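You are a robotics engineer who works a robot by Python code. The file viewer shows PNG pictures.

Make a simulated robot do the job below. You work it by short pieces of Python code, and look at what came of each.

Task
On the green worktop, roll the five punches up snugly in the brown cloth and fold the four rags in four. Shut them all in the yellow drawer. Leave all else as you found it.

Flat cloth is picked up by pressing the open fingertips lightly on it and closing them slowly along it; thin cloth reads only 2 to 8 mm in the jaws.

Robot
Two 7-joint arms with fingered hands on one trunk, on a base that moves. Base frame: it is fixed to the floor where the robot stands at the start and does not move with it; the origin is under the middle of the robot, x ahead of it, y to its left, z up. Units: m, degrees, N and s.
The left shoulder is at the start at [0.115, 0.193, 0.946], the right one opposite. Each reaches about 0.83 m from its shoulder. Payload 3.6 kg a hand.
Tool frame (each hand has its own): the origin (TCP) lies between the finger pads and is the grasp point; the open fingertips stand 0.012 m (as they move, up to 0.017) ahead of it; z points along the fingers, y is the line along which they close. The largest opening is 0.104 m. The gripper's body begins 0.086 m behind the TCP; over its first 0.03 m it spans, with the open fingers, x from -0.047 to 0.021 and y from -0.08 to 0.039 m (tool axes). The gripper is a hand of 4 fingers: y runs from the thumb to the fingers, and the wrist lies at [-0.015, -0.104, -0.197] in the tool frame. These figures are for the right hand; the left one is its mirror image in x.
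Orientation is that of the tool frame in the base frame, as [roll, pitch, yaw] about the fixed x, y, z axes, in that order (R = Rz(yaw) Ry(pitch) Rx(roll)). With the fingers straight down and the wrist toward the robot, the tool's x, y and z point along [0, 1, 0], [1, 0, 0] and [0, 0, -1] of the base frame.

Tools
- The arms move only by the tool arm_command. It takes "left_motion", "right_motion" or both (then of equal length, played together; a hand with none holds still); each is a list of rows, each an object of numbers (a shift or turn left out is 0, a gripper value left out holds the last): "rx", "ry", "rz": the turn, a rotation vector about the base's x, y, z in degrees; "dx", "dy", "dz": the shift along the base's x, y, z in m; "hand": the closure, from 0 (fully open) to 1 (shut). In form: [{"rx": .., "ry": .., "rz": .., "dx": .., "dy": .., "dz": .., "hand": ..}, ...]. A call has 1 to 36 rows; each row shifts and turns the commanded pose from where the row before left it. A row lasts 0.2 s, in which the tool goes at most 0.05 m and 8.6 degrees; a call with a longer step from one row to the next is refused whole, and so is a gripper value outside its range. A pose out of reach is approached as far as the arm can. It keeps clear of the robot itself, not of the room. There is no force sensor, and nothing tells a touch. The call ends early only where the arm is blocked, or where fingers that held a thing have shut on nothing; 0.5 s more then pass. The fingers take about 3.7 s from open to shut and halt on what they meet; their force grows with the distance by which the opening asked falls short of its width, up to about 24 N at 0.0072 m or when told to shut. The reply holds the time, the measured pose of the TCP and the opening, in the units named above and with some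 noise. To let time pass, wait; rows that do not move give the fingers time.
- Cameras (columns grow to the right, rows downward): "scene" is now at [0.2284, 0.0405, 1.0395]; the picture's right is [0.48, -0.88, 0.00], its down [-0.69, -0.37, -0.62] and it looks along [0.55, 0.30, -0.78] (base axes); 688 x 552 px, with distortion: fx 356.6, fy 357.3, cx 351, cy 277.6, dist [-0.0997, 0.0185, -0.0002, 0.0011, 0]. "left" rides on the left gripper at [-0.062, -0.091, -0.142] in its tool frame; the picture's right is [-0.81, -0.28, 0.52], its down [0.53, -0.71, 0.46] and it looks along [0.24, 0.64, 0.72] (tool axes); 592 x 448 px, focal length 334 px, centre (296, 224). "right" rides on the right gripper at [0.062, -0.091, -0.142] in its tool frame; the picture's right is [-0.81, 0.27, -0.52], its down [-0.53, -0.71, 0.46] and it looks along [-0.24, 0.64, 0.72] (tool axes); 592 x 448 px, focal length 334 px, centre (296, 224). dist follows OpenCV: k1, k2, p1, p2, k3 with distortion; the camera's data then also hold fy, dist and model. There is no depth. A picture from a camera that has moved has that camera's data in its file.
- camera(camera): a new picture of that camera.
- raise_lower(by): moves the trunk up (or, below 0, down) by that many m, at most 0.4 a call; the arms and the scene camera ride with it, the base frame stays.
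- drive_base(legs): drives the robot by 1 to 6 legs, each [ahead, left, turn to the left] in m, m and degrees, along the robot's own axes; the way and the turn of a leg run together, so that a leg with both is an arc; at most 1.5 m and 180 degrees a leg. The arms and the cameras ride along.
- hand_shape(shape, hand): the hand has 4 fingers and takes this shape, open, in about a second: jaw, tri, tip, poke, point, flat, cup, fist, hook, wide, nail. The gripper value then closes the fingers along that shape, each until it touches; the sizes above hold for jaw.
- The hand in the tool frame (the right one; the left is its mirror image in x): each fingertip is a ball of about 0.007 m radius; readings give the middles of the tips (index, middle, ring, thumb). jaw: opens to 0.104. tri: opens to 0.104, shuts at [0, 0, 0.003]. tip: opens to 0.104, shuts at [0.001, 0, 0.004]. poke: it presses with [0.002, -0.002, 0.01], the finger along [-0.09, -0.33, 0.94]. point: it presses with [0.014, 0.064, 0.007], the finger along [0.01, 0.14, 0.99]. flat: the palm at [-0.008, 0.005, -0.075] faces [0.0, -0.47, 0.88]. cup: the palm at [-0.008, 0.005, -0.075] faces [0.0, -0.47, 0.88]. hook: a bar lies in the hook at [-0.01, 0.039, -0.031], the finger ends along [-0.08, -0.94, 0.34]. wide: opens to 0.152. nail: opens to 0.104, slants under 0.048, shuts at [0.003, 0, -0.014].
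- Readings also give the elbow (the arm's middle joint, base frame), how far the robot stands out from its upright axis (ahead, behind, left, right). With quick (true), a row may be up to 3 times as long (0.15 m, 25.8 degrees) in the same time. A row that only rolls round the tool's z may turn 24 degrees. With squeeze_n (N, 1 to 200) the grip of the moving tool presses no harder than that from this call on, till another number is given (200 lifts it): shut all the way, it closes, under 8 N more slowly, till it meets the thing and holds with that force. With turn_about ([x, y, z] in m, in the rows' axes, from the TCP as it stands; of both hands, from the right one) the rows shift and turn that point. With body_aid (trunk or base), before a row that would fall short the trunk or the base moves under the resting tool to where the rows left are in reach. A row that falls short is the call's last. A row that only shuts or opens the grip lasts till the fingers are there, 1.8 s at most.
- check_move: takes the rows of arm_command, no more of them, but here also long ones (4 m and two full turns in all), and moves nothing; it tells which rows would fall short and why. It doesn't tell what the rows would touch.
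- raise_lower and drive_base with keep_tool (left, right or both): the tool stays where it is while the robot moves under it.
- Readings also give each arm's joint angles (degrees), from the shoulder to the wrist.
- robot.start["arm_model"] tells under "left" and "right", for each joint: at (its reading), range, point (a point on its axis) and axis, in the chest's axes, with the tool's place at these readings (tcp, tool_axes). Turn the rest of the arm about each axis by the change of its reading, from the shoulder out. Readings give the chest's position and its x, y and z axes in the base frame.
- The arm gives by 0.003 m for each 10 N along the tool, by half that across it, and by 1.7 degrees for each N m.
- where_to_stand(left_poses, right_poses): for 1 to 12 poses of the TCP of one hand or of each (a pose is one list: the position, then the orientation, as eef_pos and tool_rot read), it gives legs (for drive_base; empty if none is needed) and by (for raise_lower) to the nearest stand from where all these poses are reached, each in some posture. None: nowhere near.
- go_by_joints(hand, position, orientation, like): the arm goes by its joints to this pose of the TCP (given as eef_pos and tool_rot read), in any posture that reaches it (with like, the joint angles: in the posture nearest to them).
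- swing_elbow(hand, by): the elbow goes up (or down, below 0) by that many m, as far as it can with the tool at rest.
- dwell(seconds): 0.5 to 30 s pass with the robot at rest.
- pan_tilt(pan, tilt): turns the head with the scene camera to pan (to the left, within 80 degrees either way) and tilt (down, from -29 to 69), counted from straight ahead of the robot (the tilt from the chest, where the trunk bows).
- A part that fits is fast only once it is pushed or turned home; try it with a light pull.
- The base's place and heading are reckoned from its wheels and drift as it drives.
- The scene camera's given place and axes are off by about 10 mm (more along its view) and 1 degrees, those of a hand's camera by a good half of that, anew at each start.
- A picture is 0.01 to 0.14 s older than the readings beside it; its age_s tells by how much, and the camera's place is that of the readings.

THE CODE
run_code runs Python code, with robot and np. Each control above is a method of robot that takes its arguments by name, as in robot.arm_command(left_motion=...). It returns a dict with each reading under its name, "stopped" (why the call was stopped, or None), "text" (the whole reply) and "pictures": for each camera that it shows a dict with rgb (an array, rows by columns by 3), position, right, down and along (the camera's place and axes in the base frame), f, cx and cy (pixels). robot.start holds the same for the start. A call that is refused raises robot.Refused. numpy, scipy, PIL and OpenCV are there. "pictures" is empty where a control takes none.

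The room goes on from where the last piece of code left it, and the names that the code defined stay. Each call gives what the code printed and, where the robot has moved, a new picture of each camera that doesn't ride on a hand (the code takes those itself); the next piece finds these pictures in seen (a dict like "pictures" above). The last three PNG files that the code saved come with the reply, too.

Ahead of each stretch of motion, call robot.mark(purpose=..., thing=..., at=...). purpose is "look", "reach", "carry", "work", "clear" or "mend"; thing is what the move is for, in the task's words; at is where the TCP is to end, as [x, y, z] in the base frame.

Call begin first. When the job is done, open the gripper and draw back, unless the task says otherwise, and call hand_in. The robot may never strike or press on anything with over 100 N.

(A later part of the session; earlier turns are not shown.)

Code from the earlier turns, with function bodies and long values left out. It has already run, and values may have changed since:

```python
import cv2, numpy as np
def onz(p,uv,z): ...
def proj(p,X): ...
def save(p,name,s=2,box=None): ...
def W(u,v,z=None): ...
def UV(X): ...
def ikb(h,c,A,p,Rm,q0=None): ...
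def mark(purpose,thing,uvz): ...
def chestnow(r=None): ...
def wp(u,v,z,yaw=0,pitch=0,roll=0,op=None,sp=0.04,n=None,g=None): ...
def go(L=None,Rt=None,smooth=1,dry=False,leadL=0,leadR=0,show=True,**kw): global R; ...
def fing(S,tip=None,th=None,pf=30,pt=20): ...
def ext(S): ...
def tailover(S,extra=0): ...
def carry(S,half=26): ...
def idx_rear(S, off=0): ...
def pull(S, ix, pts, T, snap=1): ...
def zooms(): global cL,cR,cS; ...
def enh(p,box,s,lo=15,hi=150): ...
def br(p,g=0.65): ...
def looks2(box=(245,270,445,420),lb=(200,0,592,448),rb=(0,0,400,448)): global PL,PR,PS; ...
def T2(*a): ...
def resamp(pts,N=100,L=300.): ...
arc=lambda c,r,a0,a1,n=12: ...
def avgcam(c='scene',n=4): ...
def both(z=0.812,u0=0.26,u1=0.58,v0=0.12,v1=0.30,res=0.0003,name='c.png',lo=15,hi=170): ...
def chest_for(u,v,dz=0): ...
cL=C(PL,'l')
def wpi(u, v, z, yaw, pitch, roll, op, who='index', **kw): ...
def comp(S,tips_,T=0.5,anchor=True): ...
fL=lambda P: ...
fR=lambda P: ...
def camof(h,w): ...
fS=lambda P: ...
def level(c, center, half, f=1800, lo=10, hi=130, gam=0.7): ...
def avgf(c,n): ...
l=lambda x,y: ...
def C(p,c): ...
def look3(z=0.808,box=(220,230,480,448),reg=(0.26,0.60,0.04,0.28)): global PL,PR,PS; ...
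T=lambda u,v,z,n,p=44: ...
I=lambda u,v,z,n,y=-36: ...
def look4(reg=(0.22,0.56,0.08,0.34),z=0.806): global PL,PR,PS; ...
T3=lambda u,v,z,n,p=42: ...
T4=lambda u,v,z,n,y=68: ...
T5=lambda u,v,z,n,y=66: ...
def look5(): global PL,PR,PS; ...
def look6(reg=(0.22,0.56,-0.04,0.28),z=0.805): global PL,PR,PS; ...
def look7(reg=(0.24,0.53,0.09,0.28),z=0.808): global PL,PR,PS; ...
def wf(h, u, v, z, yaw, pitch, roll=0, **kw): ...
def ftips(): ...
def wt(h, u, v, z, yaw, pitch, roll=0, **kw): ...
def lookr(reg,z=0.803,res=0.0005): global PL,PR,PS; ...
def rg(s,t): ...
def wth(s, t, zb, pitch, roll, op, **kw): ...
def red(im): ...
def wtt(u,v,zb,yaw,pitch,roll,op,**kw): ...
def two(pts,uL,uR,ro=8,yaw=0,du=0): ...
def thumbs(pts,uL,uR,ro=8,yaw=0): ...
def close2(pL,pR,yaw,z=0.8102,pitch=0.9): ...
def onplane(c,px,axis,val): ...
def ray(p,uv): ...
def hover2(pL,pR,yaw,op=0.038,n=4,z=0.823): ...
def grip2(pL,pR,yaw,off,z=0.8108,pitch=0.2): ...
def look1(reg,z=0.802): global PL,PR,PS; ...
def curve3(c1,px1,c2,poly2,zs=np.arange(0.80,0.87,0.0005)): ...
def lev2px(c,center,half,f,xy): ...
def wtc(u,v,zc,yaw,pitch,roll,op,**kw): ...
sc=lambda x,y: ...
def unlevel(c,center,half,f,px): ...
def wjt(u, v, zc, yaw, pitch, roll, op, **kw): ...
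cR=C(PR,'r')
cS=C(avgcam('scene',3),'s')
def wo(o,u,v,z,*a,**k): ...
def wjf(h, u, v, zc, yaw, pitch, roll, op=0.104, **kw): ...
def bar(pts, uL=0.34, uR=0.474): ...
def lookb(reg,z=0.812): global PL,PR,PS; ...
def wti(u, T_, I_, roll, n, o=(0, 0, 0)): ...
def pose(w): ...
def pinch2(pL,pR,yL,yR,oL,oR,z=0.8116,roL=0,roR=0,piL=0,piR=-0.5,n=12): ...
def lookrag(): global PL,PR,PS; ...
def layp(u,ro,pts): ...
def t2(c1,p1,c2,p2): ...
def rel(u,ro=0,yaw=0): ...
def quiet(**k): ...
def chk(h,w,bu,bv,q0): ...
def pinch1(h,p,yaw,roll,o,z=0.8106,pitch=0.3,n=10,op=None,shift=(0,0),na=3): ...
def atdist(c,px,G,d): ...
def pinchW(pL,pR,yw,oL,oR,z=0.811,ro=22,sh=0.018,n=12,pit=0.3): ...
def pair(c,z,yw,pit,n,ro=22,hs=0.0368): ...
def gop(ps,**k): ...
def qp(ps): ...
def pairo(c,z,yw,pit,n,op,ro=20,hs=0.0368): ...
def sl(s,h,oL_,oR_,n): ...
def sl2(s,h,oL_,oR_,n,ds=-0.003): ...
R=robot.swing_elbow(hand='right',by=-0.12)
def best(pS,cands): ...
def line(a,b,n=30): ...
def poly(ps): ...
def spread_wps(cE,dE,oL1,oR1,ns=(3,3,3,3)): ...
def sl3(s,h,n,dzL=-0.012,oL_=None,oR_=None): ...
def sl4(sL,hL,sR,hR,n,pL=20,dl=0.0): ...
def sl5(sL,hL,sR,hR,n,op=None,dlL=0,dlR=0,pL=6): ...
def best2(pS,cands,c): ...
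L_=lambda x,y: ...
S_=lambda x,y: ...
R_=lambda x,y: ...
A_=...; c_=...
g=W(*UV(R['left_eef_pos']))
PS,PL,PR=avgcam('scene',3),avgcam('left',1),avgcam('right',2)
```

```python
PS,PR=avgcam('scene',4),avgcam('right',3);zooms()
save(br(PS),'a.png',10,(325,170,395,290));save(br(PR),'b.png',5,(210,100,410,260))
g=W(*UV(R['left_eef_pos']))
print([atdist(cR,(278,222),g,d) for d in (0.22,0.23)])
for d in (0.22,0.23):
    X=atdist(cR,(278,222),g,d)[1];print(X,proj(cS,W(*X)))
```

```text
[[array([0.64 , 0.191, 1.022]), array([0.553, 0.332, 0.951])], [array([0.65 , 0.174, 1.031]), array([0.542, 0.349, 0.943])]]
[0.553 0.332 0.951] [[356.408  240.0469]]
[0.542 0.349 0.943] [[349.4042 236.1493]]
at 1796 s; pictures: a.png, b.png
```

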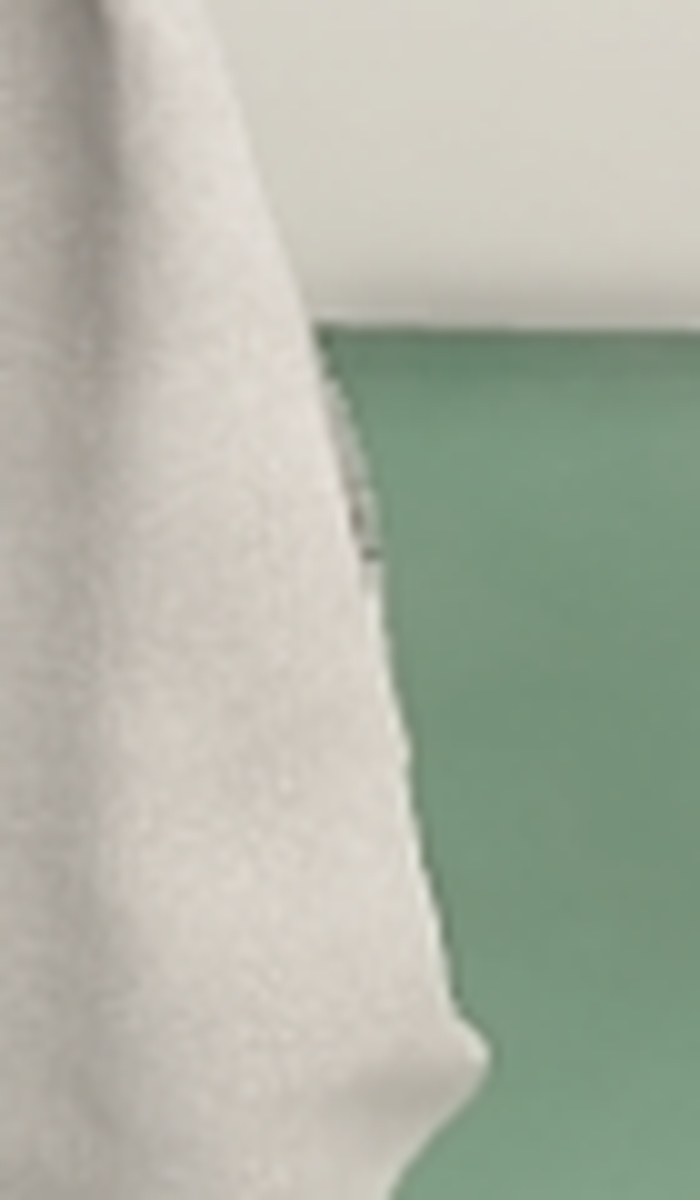

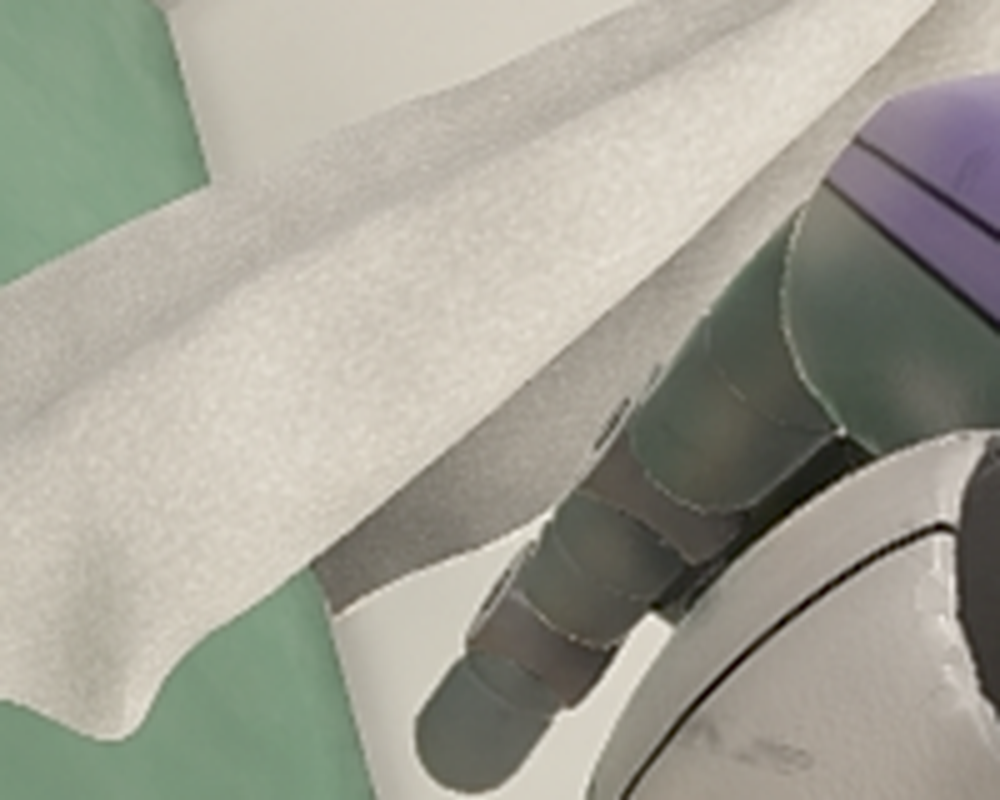

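```python
Rs=[wp(0.66,0.27,1.0,20,14,-18),wp(0.598,0.318,0.974,-20,10,-52,op=0.032)]
print(quiet(Rt=Rs+[wp(0.543,0.338,0.967,-20,10,-52,n=4)]))
mark('reach','white rag corner',(0.543,0.338,0.967))
go(Rt=Rs,squeeze_n=7)
PS,PR=avgcam('scene',2),avgcam('right',1)
PS,PR=avgcam('scene',3),avgcam('right',2);zooms()
save(br(PS),'a.png',5,(280,150,440,330));save(br(PR),'b.png',2)
```

```text
(True, 'rows 17 in reach\n')
left uvz [0.5002 0.2892 1.1607] ypr [-143.    55.  -107.7] open 0.0043 tip q [ 64.  47. -64. 102.  42.  45. -23.] elb [ 0.14 -0.02  1.08]
right uvz [0.5994 0.318  0.9725] ypr [-20.1   9.9 -52.2] open 0.0313 tip q [ 33.  21. -21. 113.  18. -48.  66.] elb [ 0.84 -0.1   0.96]
t 1798.8 base [ 0.5383 -0.2402] -0.0 chest [ 0.5395 -0.2052  1.2493]
 err right [ 1.4 -0.  -1.5] tips z [0.9664 0.9856 0.978  0.9605]
at 1799 s; pictures: scene, a.png, b.png
```

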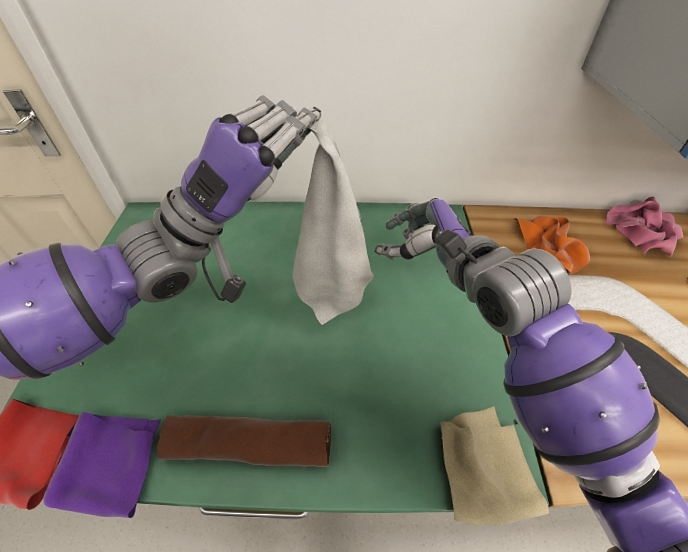

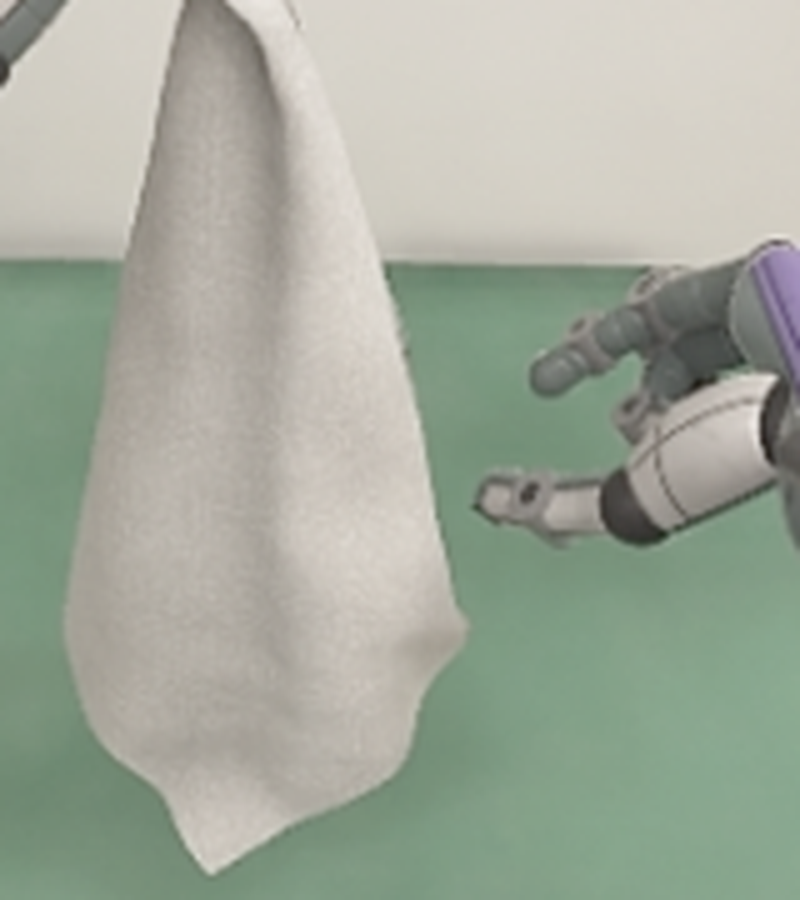

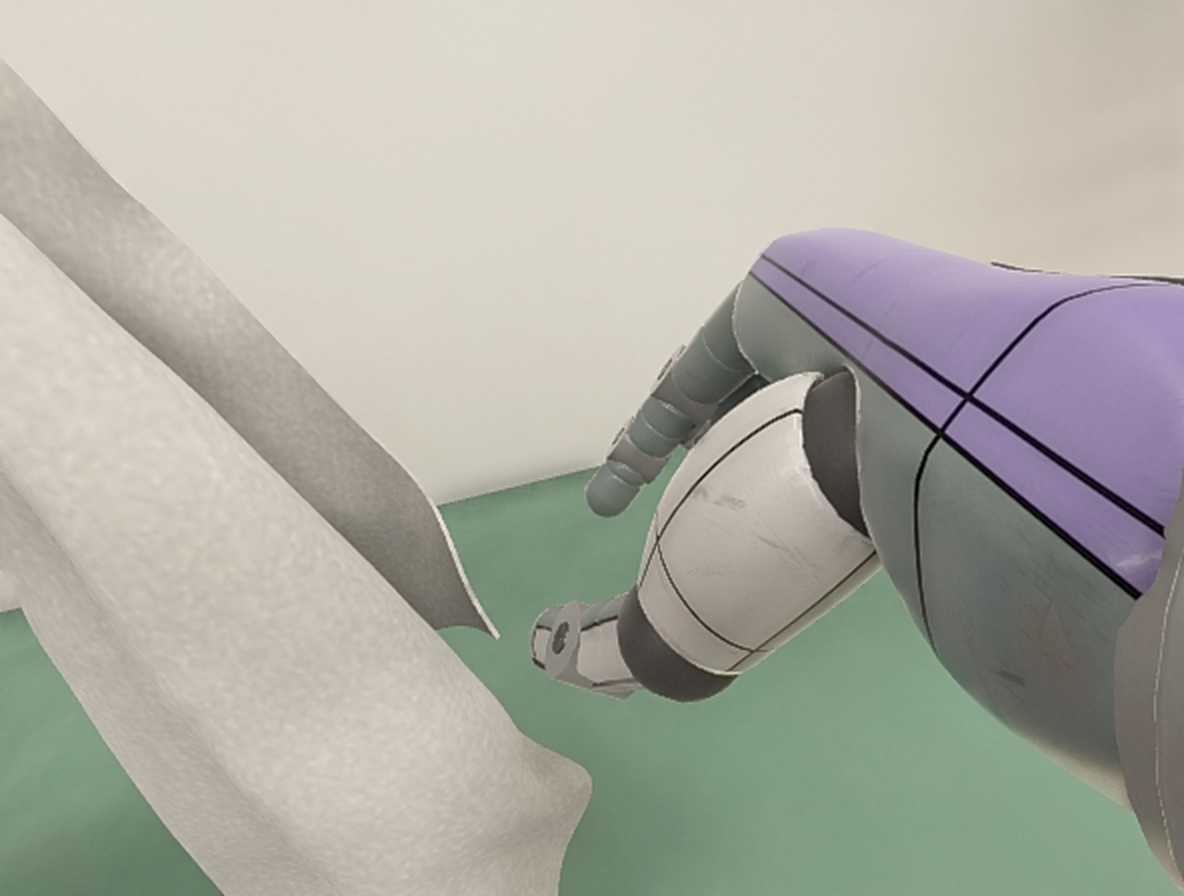

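```python
a1=W(0.553,0.332,0.951);d1=W(0.542,0.349,0.943)-a1
a1=W(0.64,0.191,1.022);d1=W(0.542,0.349,0.943)-a1
a2=np.array(cR['position']);d2=onz(cR,np.array([249,319.5]),0.5).ravel()-a2
s=np.linalg.lstsq(np.c_[d1,-d2],a2-a1,rcond=None)[0];X1,X2=a1+s[0]*d1,a2+s[1]*d2;print(UV(X1),UV(X2),UV(a2))
g=W(*UV(R['left_eef_pos']));L0=np.linalg.norm(X2-g);print(L0)
for px,dd in [((237,297),0.02),((228,272),0.035),((217,253),0.048),((205,238),0.06),((150,183),0.10)]:
    print(px,atdist(cR,px,g,L0-dd))
for px,dd in [((236,313),-0.001),((218,315),-0.004)]: print(px,atdist(cR,px,g,L0-dd))
ftips()
```

```text
[0.5715 0.3014 0.9668] [0.5716 0.3014 0.9668] [0.6301 0.1834 1.0894]
0.20695832064995082
(237, 297) [array([0.634, 0.176, 1.096]), array([0.575, 0.295, 0.989])]
(228, 272) [array([0.621, 0.202, 1.075]), array([0.578, 0.291, 1.008])]
(217, 253) [array([0.606, 0.232, 1.057]), array([0.583, 0.28 , 1.026])]
(205, 238) ('min', array([0.5897, 0.2643, 1.0419]), np.float64(0.1508010168826816))
(150, 183) ('min', array([0.567 , 0.2921, 1.0531]), np.float64(0.1266525268989413))
(236, 313) [array([0.649, 0.149, 1.124]), array([0.562, 0.312, 0.963])]
(218, 315) [array([0.652, 0.147, 1.124]), array([0.547, 0.319, 0.957])]
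left [[0.5052, 0.2882, 1.1662], [0.4586, 0.2488, 1.1531], [0.4408, 0.2509, 1.1603], [0.499, 0.2937, 1.1548]]
right [[0.6046, 0.3403, 0.9734], [0.6366, 0.2967, 0.9926], [0.6511, 0.2889, 0.985], [0.5883, 0.2975, 0.9675]]
at 1799 s; pictures: none, as the robot has not moved
```

```python
go(Rt=[wp(0.578,0.317,0.972,-22,10,-52,n=2),wp(0.5565,0.324,0.971,-24,10,-52,op=0.030,n=3)],squeeze_n=7)
PS,PR=avgcam('scene',2),avgcam('right',1)
PS,PR=avgcam('scene',3),avgcam('right',2);zooms()
save(br(PS),'a.png',5,(280,150,440,330));save(br(PR),'b.png',2);ftips()
```

```text
left uvz [0.5007 0.2892 1.1605] ypr [-143.    55.  -107.7] open 0.0043 tip q [ 64.  47. -64. 102.  42.  45. -23.] elb [ 0.14 -0.02  1.08]
right uvz [0.5572 0.3243 0.9704] ypr [-24.1   9.9 -52.2] open 0.0302 tip q [ 34.  13. -25. 112.   4. -51.  72.] elb [ 0.79 -0.09  0.95]
t 1800.8 base [ 0.5383 -0.2402] -0.0 chest [ 0.5394 -0.2052  1.2491]
 err right [ 0.7  0.3 -0.6] tips z [0.9648 0.9835 0.9759 0.9582]
left [[0.5057, 0.2882, 1.166], [0.4591, 0.2487, 1.1529], [0.4413, 0.2508, 1.1601], [0.4995, 0.2937, 1.1546]]
right [[0.5633, 0.3457, 0.9718], [0.5929, 0.3005, 0.9905], [0.6068, 0.2918, 0.9829], [0.5463, 0.305, 0.9652]]
at 1802 s; pictures: scene, a.png, b.png
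```

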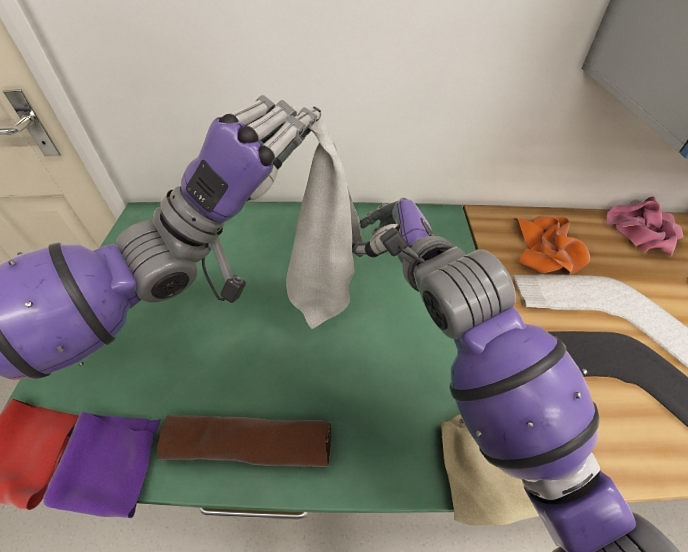

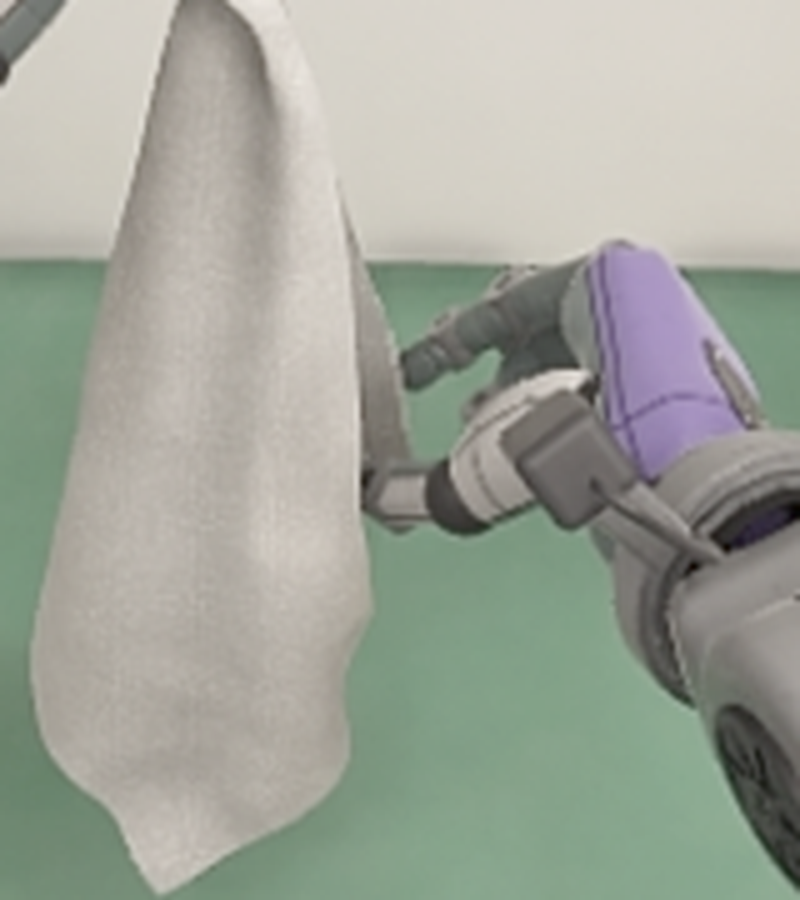

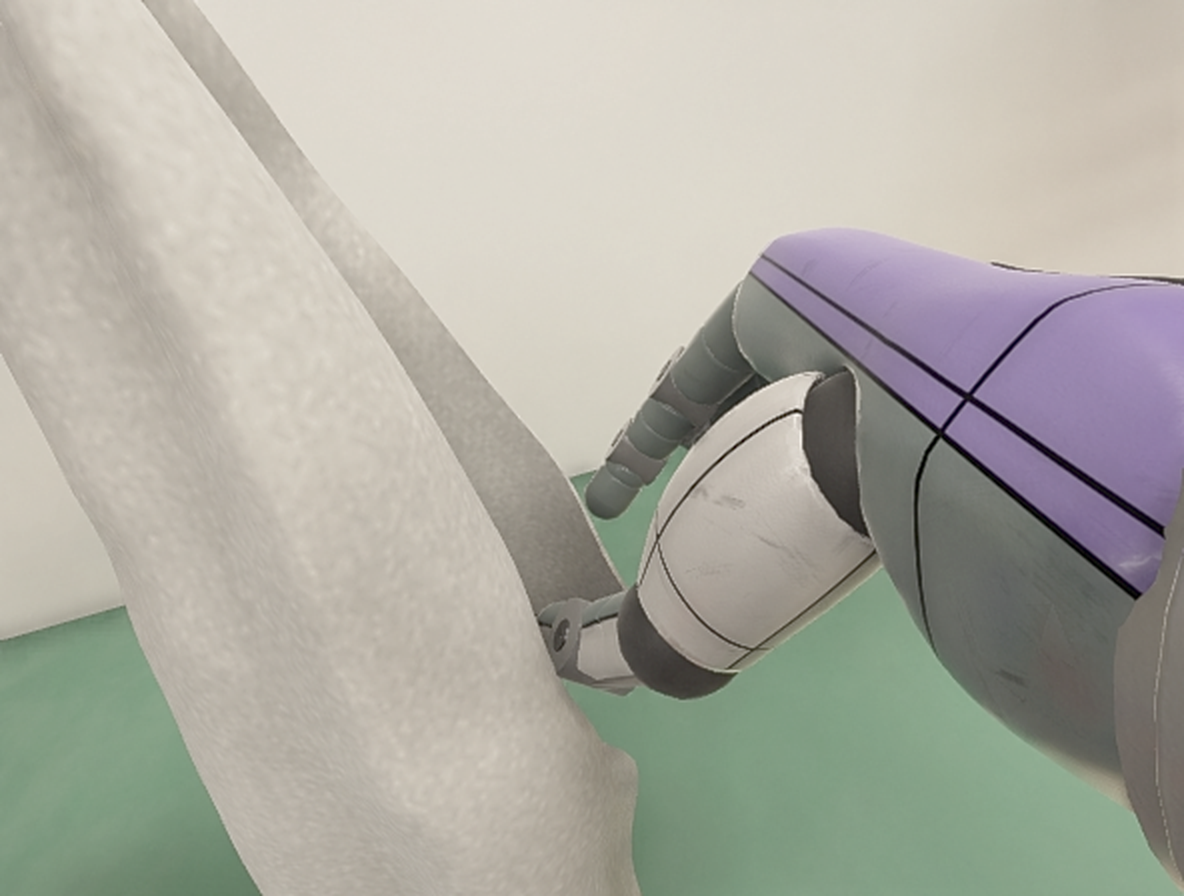

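```python
edge=poly([(x/2,y/2) for x,y in [(624,592),(600,545),(572,485),(545,445),(480,372),(400,275)]])
for p in [(412,462),(405,420),(400,370),(385,320),(362,250)]: print(p,best2((280+p[0]/5,150+p[1]/5),edge,cR))
```

```text
(412, 462) (0.0004, array([0.562, 0.321, 0.957]), array([312., 296.]))
(405, 420) (0.0001, array([0.559, 0.328, 0.967]), array([301.7, 275.7]))
(400, 370) (0.0, array([0.558, 0.332, 0.984]), array([289.4, 249.7]))
(385, 320) (0.0001, array([0.553, 0.345, 0.991]), array([275.8, 227.3]))
(362, 250) (0.0001, array([0.546, 0.334, 1.025]), array([241.1, 187.3]))
at 1802 s; pictures: none, as the robot has not moved
```

```python
G_=np.array([0.5455,0.334,0.967])
try: go(Rt=[wp(*G_,-26,10,-52,op=0.024,n=3),wp(*G_,-26,10,-52,g=1,n=7),wp(*G_,-26,10,-52,g=1,n=2)],smooth=0,squeeze_n=7)
except RuntimeError as e: print(e)
PS,PR=avgcam('scene',2),avgcam('right',1)
PS,PR=avgcam('scene',3),avgcam('right',2);zooms()
save(br(PS),'a.png',5,(280,150,440,330));save(br(PR),'b.png',2);ftips()
```

```text
left uvz [0.5007 0.2892 1.1606] ypr [-143.    55.  -107.7] open 0.0043 tip q [ 64.  47. -64. 102.  42.  45. -23.] elb [ 0.14 -0.02  1.08]
right uvz [0.5463 0.3344 0.9668] ypr [-26.    9.9 -52.1] open 0.0061 tip q [ 36.  12. -28. 109.  -0. -51.  77.] elb [ 0.78 -0.08  0.95]
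t 1805.6 base [ 0.5383 -0.2402] -0.0 chest [ 0.5393 -0.2054  1.2497]
 err right [ 0.8  0.4 -0.2] tips z [0.9604 0.9865 0.9783 0.9583]
left [[0.5057, 0.2882, 1.1661], [0.4591, 0.2487, 1.153], [0.4413, 0.2508, 1.1602], [0.4995, 0.2937, 1.1547]]
right [[0.5459, 0.3421, 0.9674], [0.5879, 0.3051, 0.9935], [0.6014, 0.2982, 0.9853], [0.5407, 0.3288, 0.9653]]
at 1811 s; pictures: scene, a.png, b.png
```

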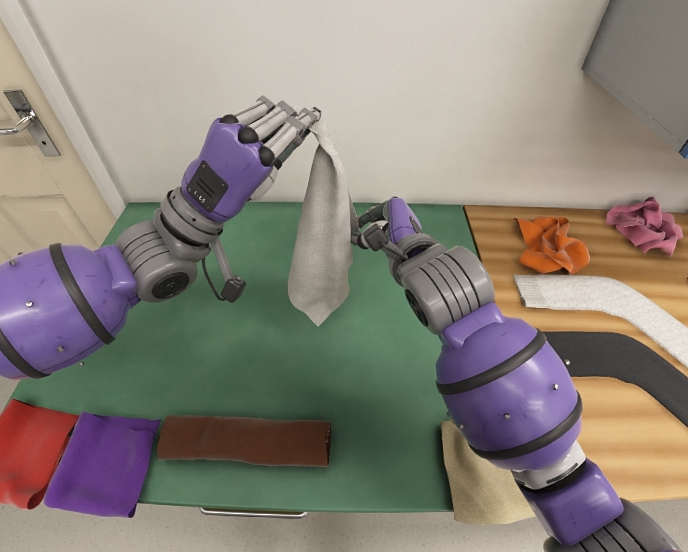

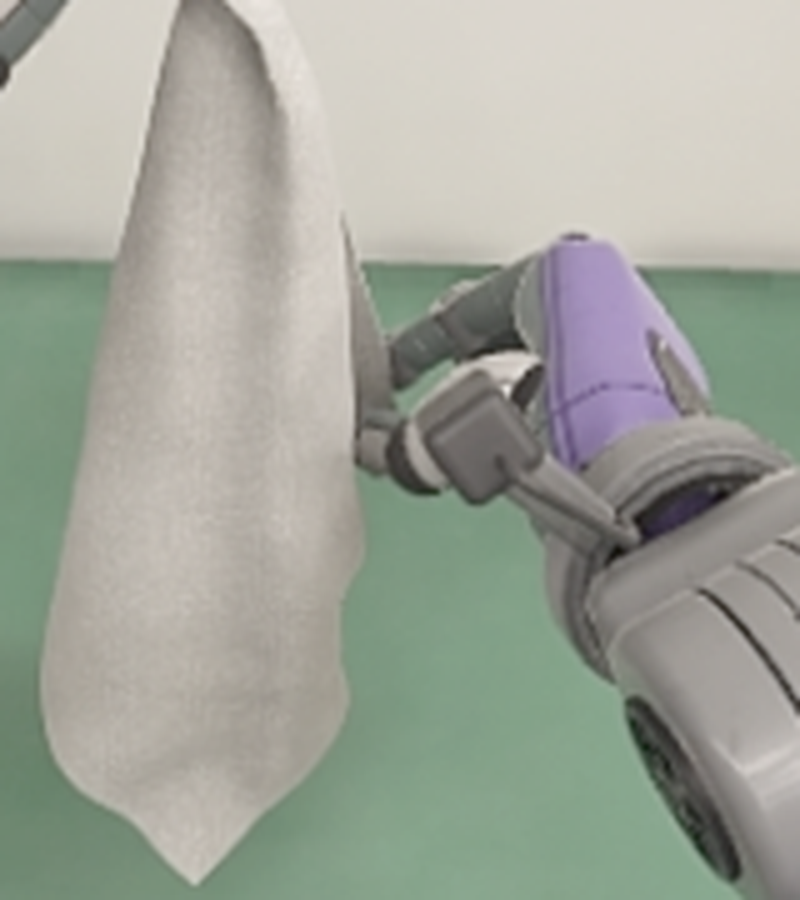

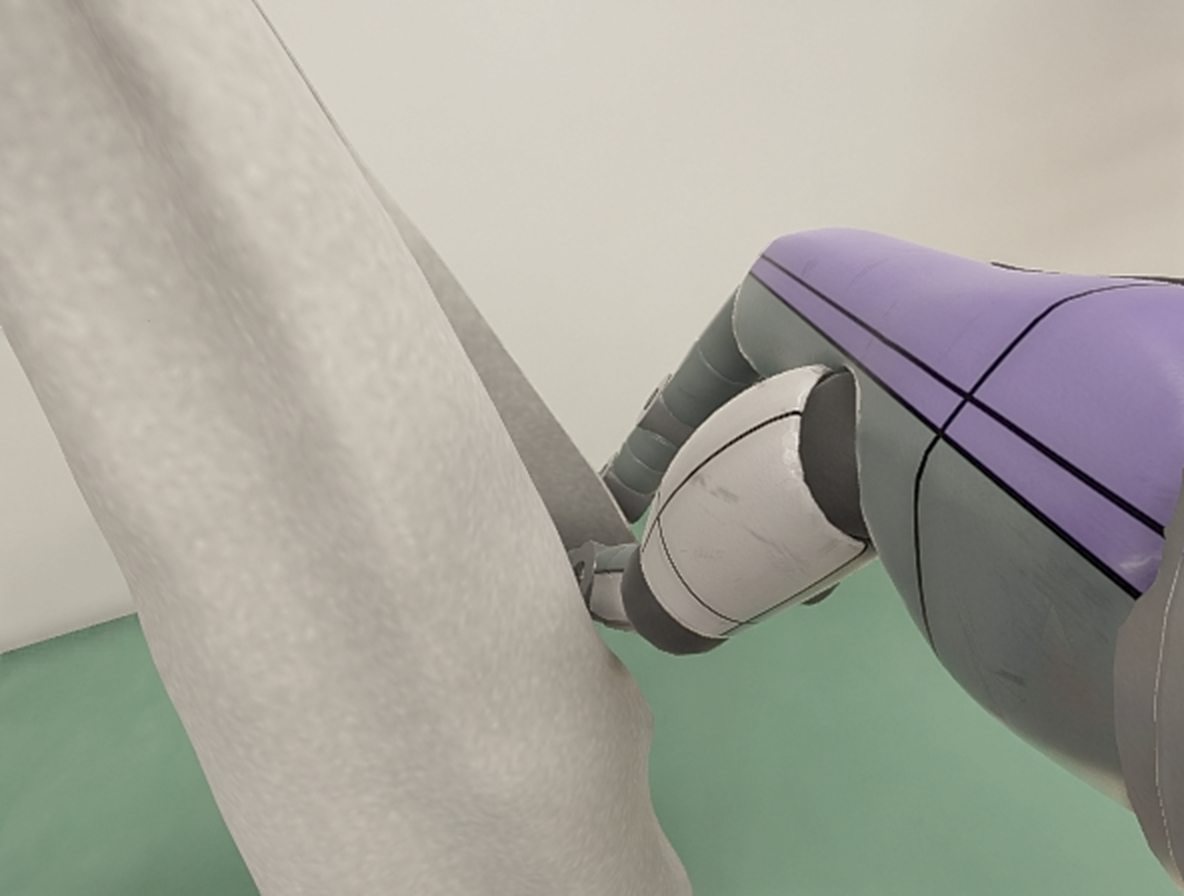

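```python
c_,A_=chestnow()
def ikw(h,w,q0=None):
    q,e,p=ikb(h,c_,A_,w['p'],w['R'],np.array(R[h+'_joint angles']) if q0 is None else q0);return np.round(q),round(e,1)
ang=np.radians(70);lv=np.array([np.cos(ang),np.sin(ang)]);nv=np.array([np.sin(ang),-np.cos(ang)]);hs=0.103
for c0 in [np.array([0.47,0.33]),np.array([0.52,0.34])]:
  for oL1,oR1 in [((-105,0,-70),(64,15,16)),((-110,0,-60),(64,15,16))]:
    Ls,Rs=spread_wps(np.r_[c0,1.085],np.r_[-lv*2*hs,0],oL1,oR1,ns=(4,4,4,4))
    print(c0,oL1,quiet(L=Ls,Rt=Rs))
    for s,h,o in [(0,0.28,oL1),(0.15,0.105,oL1),(-0.15,0.105,oL1),(0.02,0.025,(-20,35,-25)),(0.02,0.025,(20,40,0))]:
        a,b=sl(s,h,o,oR1,1);print('  ',s,ikw('left',a),ikw('right',b))
```

```text
[0.47 0.33] (-105, 0, -70) (True, 'rows 16 in reach\n')
   0 (array([ 63.,  71., -55., 134.,  60., -18., -65.]), np.float64(0.0)) (array([ 94.,  18., -60.,  71.,  69., -53., -23.]), np.float64(0.0))
   0.15 (array([ 39.,  40., -64., 121.,  -3., -22., -40.]), np.float64(0.0)) (array([ 62.,  33., -42.,  81.,  70., -47., -46.]), np.float64(0.0))
   -0.15 (array([ 42.,  65., -48.,  92., -20.,  31.,  -5.]), np.float64(0.0)) (array([ 91., -18., -84.,  11., 109., -21., -62.]), np.float64(31.5))
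   0.02 (array([  25.,   27.,  -53.,  108.,  125.,   56., -118.]), np.float64(0.0)) (array([ 71.,  10., -56.,  48.,  76., -31., -57.]), np.float64(0.0))
   0.02 (array([ 16.,   8., -41., 101., 109.,  63., -99.]), np.float64(0.0)) (array([ 71.,  10., -56.,  48.,  76., -31., -57.]), np.float64(0.0))
[0.47 0.33] (-110, 0, -60) (True, 'rows 16 in reach\n')
   0 (array([ 71.,  69., -56., 129., -90.,  30.,  96.]), np.float64(0.0)) (array([ 94.,  18., -60.,  71.,  69., -53., -23.]), np.float64(0.0))
   0.15 (array([ 48.,  41., -66., 121.,  27., -27., -54.]), np.float64(0.0)) (array([ 62.,  33., -42.,  81.,  70., -47., -46.]), np.float64(0.0))
   -0.15 (array([ 53.,  66., -55.,  90., -35.,  38.,  17.]), np.float64(0.0)) (array([ 91., -18., -84.,  11., 109., -21., -62.]), np.float64(31.5))
   0.02 (array([  25.,   27.,  -53.,  108.,  125.,   56., -118.]), np.float64(0.0)) (array([ 71.,  10., -56.,  48.,  76., -31., -57.]), np.float64(0.0))
   0.02 (array([ 16.,   8., -41., 101., 109.,  63., -99.]), np.float64(0.0)) (array([ 71.,  10., -56.,  48.,  76., -31., -57.]), np.float64(0.0))
[0.52 0.34] (-105, 0, -70) (True, 'rows 16 in reach\n')
   0 (array([ 64.,  59., -55., 133.,  47., -28., -54.]), np.float64(0.0)) (array([ 92.,  22., -55.,  70.,  72., -55., -30.]), np.float64(0.0))
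   0.15 (array([ 42.,  30., -67., 116.,  -4., -27., -40.]), np.float64(0.0)) (array([ 60.,  33., -34.,  76.,  76., -51., -57.]), np.float64(0.0))
   -0.15 (array([ 47.,  61., -54.,  96., -25.,  23.,   1.]), np.float64(0.0)) (array([ 92., -14., -85.,  11., 118., -25., -71.]), np.float64(23.6))
   0.02 (array([  27.,   19.,  -55.,  102.,  123.,   57., -121.]), np.float64(0.0)) (array([ 69.,  12., -47.,  46.,  79., -36., -68.]), np.float64(0.0))
   0.02 (array([ 21.,   3., -47.,  94., 108.,  68., -98.]), np.float64(0.0)) (array([ 69.,  12., -47.,  46.,  79., -36., -68.]), np.float64(0.0))
[0.52 0.34] (-110, 0, -60) (True, 'rows 16 in reach\n')
   0 (array([  60.,   52.,  -41.,  128., -107.,   45.,  107.]), np.float64(0.0)) (array([ 92.,  22., -55.,  70.,  72., -55., -30.]), np.float64(0.0))
   0.15 (array([ 50.,  32., -67., 116.,  23., -32., -52.]), np.float64(0.0)) (array([ 60.,  33., -34.,  76.,  76., -51., -57.]), np.float64(0.0))
   -0.15 (array([ 57.,  62., -59.,  93., -42.,  31.,  25.]), np.float64(0.0)) (array([ 92., -14., -85.,  11., 118., -25., -71.]), np.float64(23.6))
   0.02 (array([  27.,   19.,  -55.,  102.,  123.,   57., -121.]), np.float64(0.0)) (array([ 69.,  12., -47.,  46.,  79., -36., -68.]), np.float64(0.0))
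   0.02 (array([ 21.,   3., -47.,  94., 108.,  68., -98.]), np.float64(0.0)) (array([ 69.,  12., -47.,  46.,  79., -36., -68.]), np.float64(0.0))
at 1814 s; pictures: scene
```

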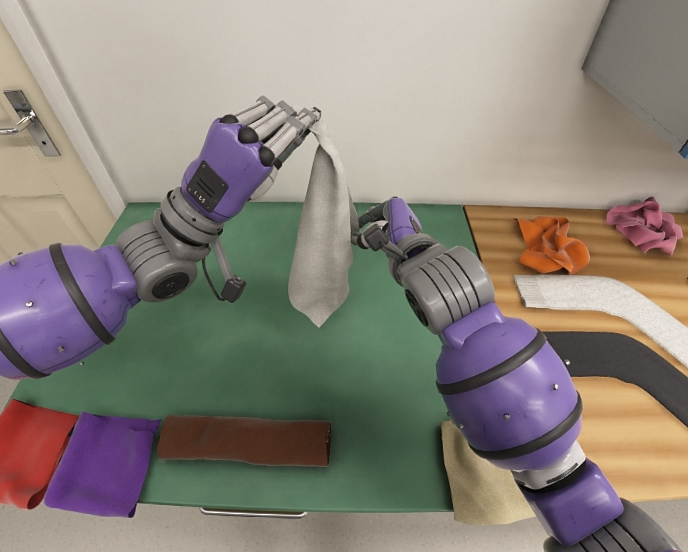

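```python
c0=np.array([0.49,0.33]);oL1,oR1=(-105,0,-72),(64,15,16);hs=0.1025
Ls,Rs=spread_wps(np.r_[c0,1.085],np.r_[-lv*2*hs,0],oL1,oR1,ns=(4,4,4,4))
mark('work','white rag',(*c0,1.085))
go(L=Ls,Rt=Rs,squeeze_n=7)
PS,PL,PR=avgcam('scene',3),avgcam('left',1),avgcam('right',1)
PS,PL,PR=avgcam('scene',3),avgcam('left',2),avgcam('right',2);zooms()
save(br(PS),'a.png',3,(180,80,450,360));save(br(PL),'b.png',1.5);save(br(PR),'c.png',1.5)
```

```text
left uvz [0.4551 0.2331 1.0853] ypr [-104.8   -0.4  -71.9] open 0.0043 tip q [ 89.  71. -84. 135.  24. -14. -27.] elb [ 0.06 -0.07  1.2 ]
right uvz [0.5255 0.4265 1.0846] ypr [63.9 14.8 16. ] open 0.0058 tip q [ 89.  17. -50.  72.  65. -59. -27.] elb [0.8  0.1  1.15]
t 1817.2 base [ 0.5383 -0.2402] -0.0 chest [ 0.5396 -0.2053  1.2496]
 err left [ 0.1 -0.6  0.3] tips z [1.0763 1.1036 1.1228 1.0768]
 err right [ 0.5  0.1 -0.4] tips z [1.0758 1.1325 1.144  1.0741]
at 1819 s; pictures: scene, a.png, b.png, c.png
```

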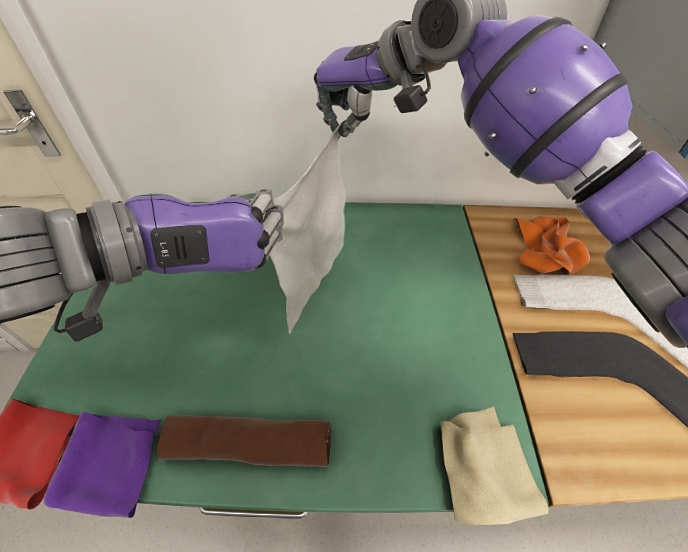

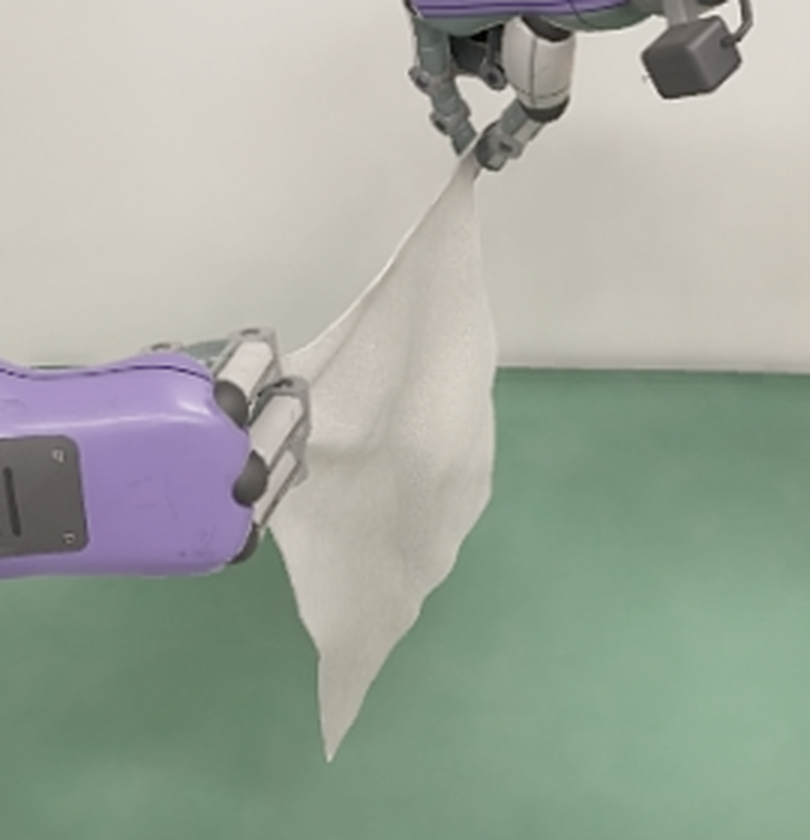

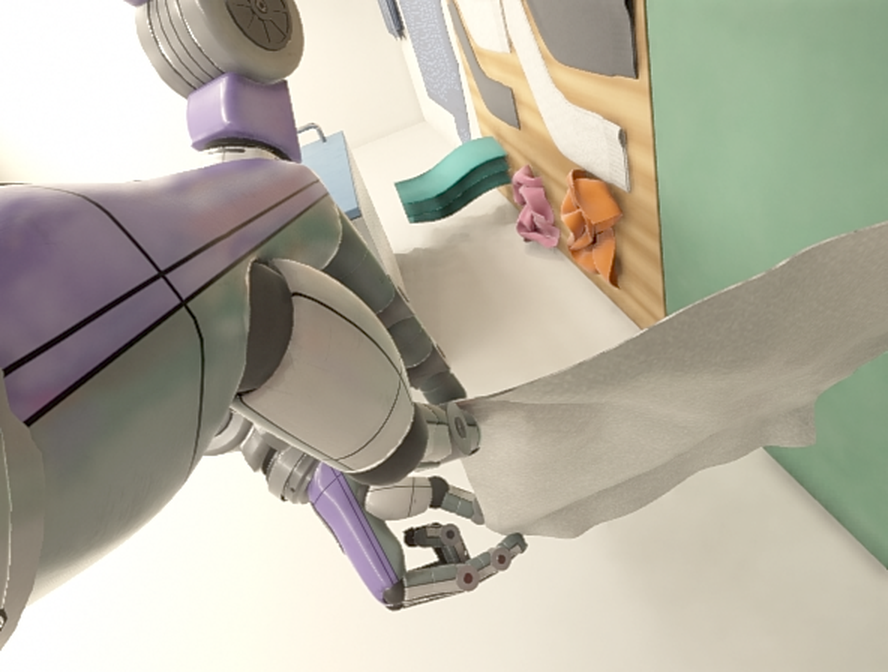

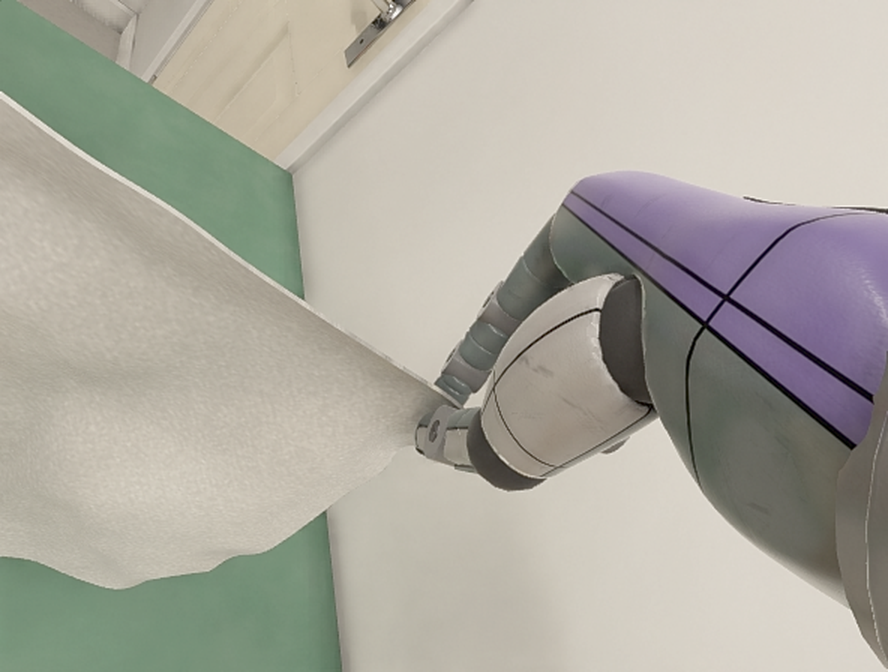

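```python
save(br(PS),'a.png',6,(255,170,375,345))
gl=W(0.456,0.237,1.084);gr=W(0.526,0.428,1.081)
def slc(X): return np.round([(X[:2]-c0)@nv,(X[:2]-c0)@lv,X[2]],3)
for d in (0.22,0.23,0.24): print('near',d,slc(atdist(cS,(289.7,334),gl,d)[1]),'far',slc(atdist(cL,(543,296),gr,d)[1]))
for p in [(343.5,245),(340,252),(333,265)]: 
    X,e=t2(cS,p,cL,(543,296));print(p,slc(X),e)
```

```text
near 0.22 [ 0.006 -0.12   0.865] far [-0.012  0.124  0.862]
near 0.23 [ 0.002 -0.114  0.855] far [-0.01   0.14   0.854]
near 0.24 [-0.002 -0.109  0.844] far [-0.007  0.154  0.846]
(343.5, 245) [-0.005  0.113  0.855] 0.0292
(340, 252) [-0.005  0.091  0.864] 0.039
(333, 265) [-0.006  0.049  0.88 ] 0.0554
at 1819 s; pictures: a.png
```

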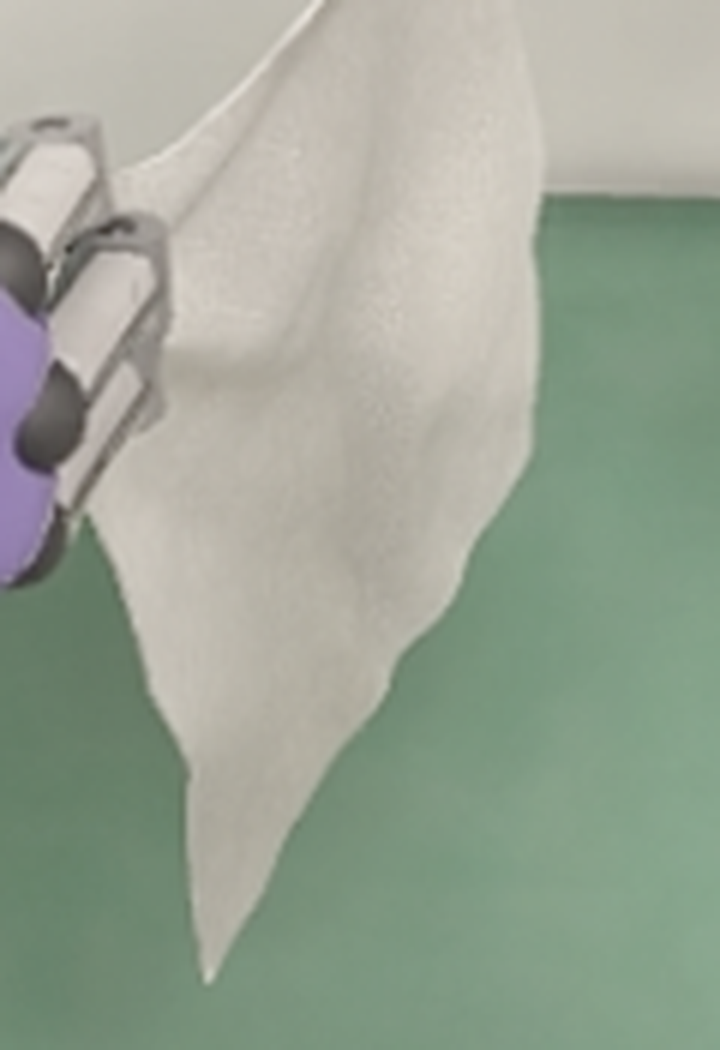

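```python
hs=0.1032
ps=[sl(s,h,(-105,0,r),oR1,n) for s,h,r,n in [(-0.03,0.255,-72,2),(-0.018,0.232,-72,2),(0.012,0.22,-70,2),(0.047,0.206,-68,2),(0.097,0.163,-65,3),(0.152,0.108,-62,4)]]
print(qp(ps))
mark('work','white rag',(*(c0+0.15*nv),0.91))
gop(ps,squeeze_n=7)
lookr((0.36,0.76,0.10,0.50),res=0.0006)
```

```text
(True, 'rows 15 in reach\n')
left uvz [0.5982 0.1807 0.9107] ypr [-104.9   -0.1  -61.9] open 0.0043 tip q [ 55.  38. -77. 122.   1. -33. -27.] elb [ 0.18 -0.03  1.03]
right uvz [0.6682 0.3754 0.9102] ypr [63.8 14.8 15.9] open 0.0058 tip q [ 65.  37. -47.  81.  76. -44. -48.] elb [0.9  0.01 1.07]
t 1822.5 base [ 0.5383 -0.2402] -0.0 chest [ 0.5393 -0.2051  1.2492]
 err left [ 0.6 -0.3  0.7] tips z [0.9008 0.9378 0.957  0.9018]
 err right [0.  0.4 0.2] tips z [0.9014 0.9581 0.9696 0.8997]
at 1823 s; pictures: scene, a.png, b.png, c.png
```

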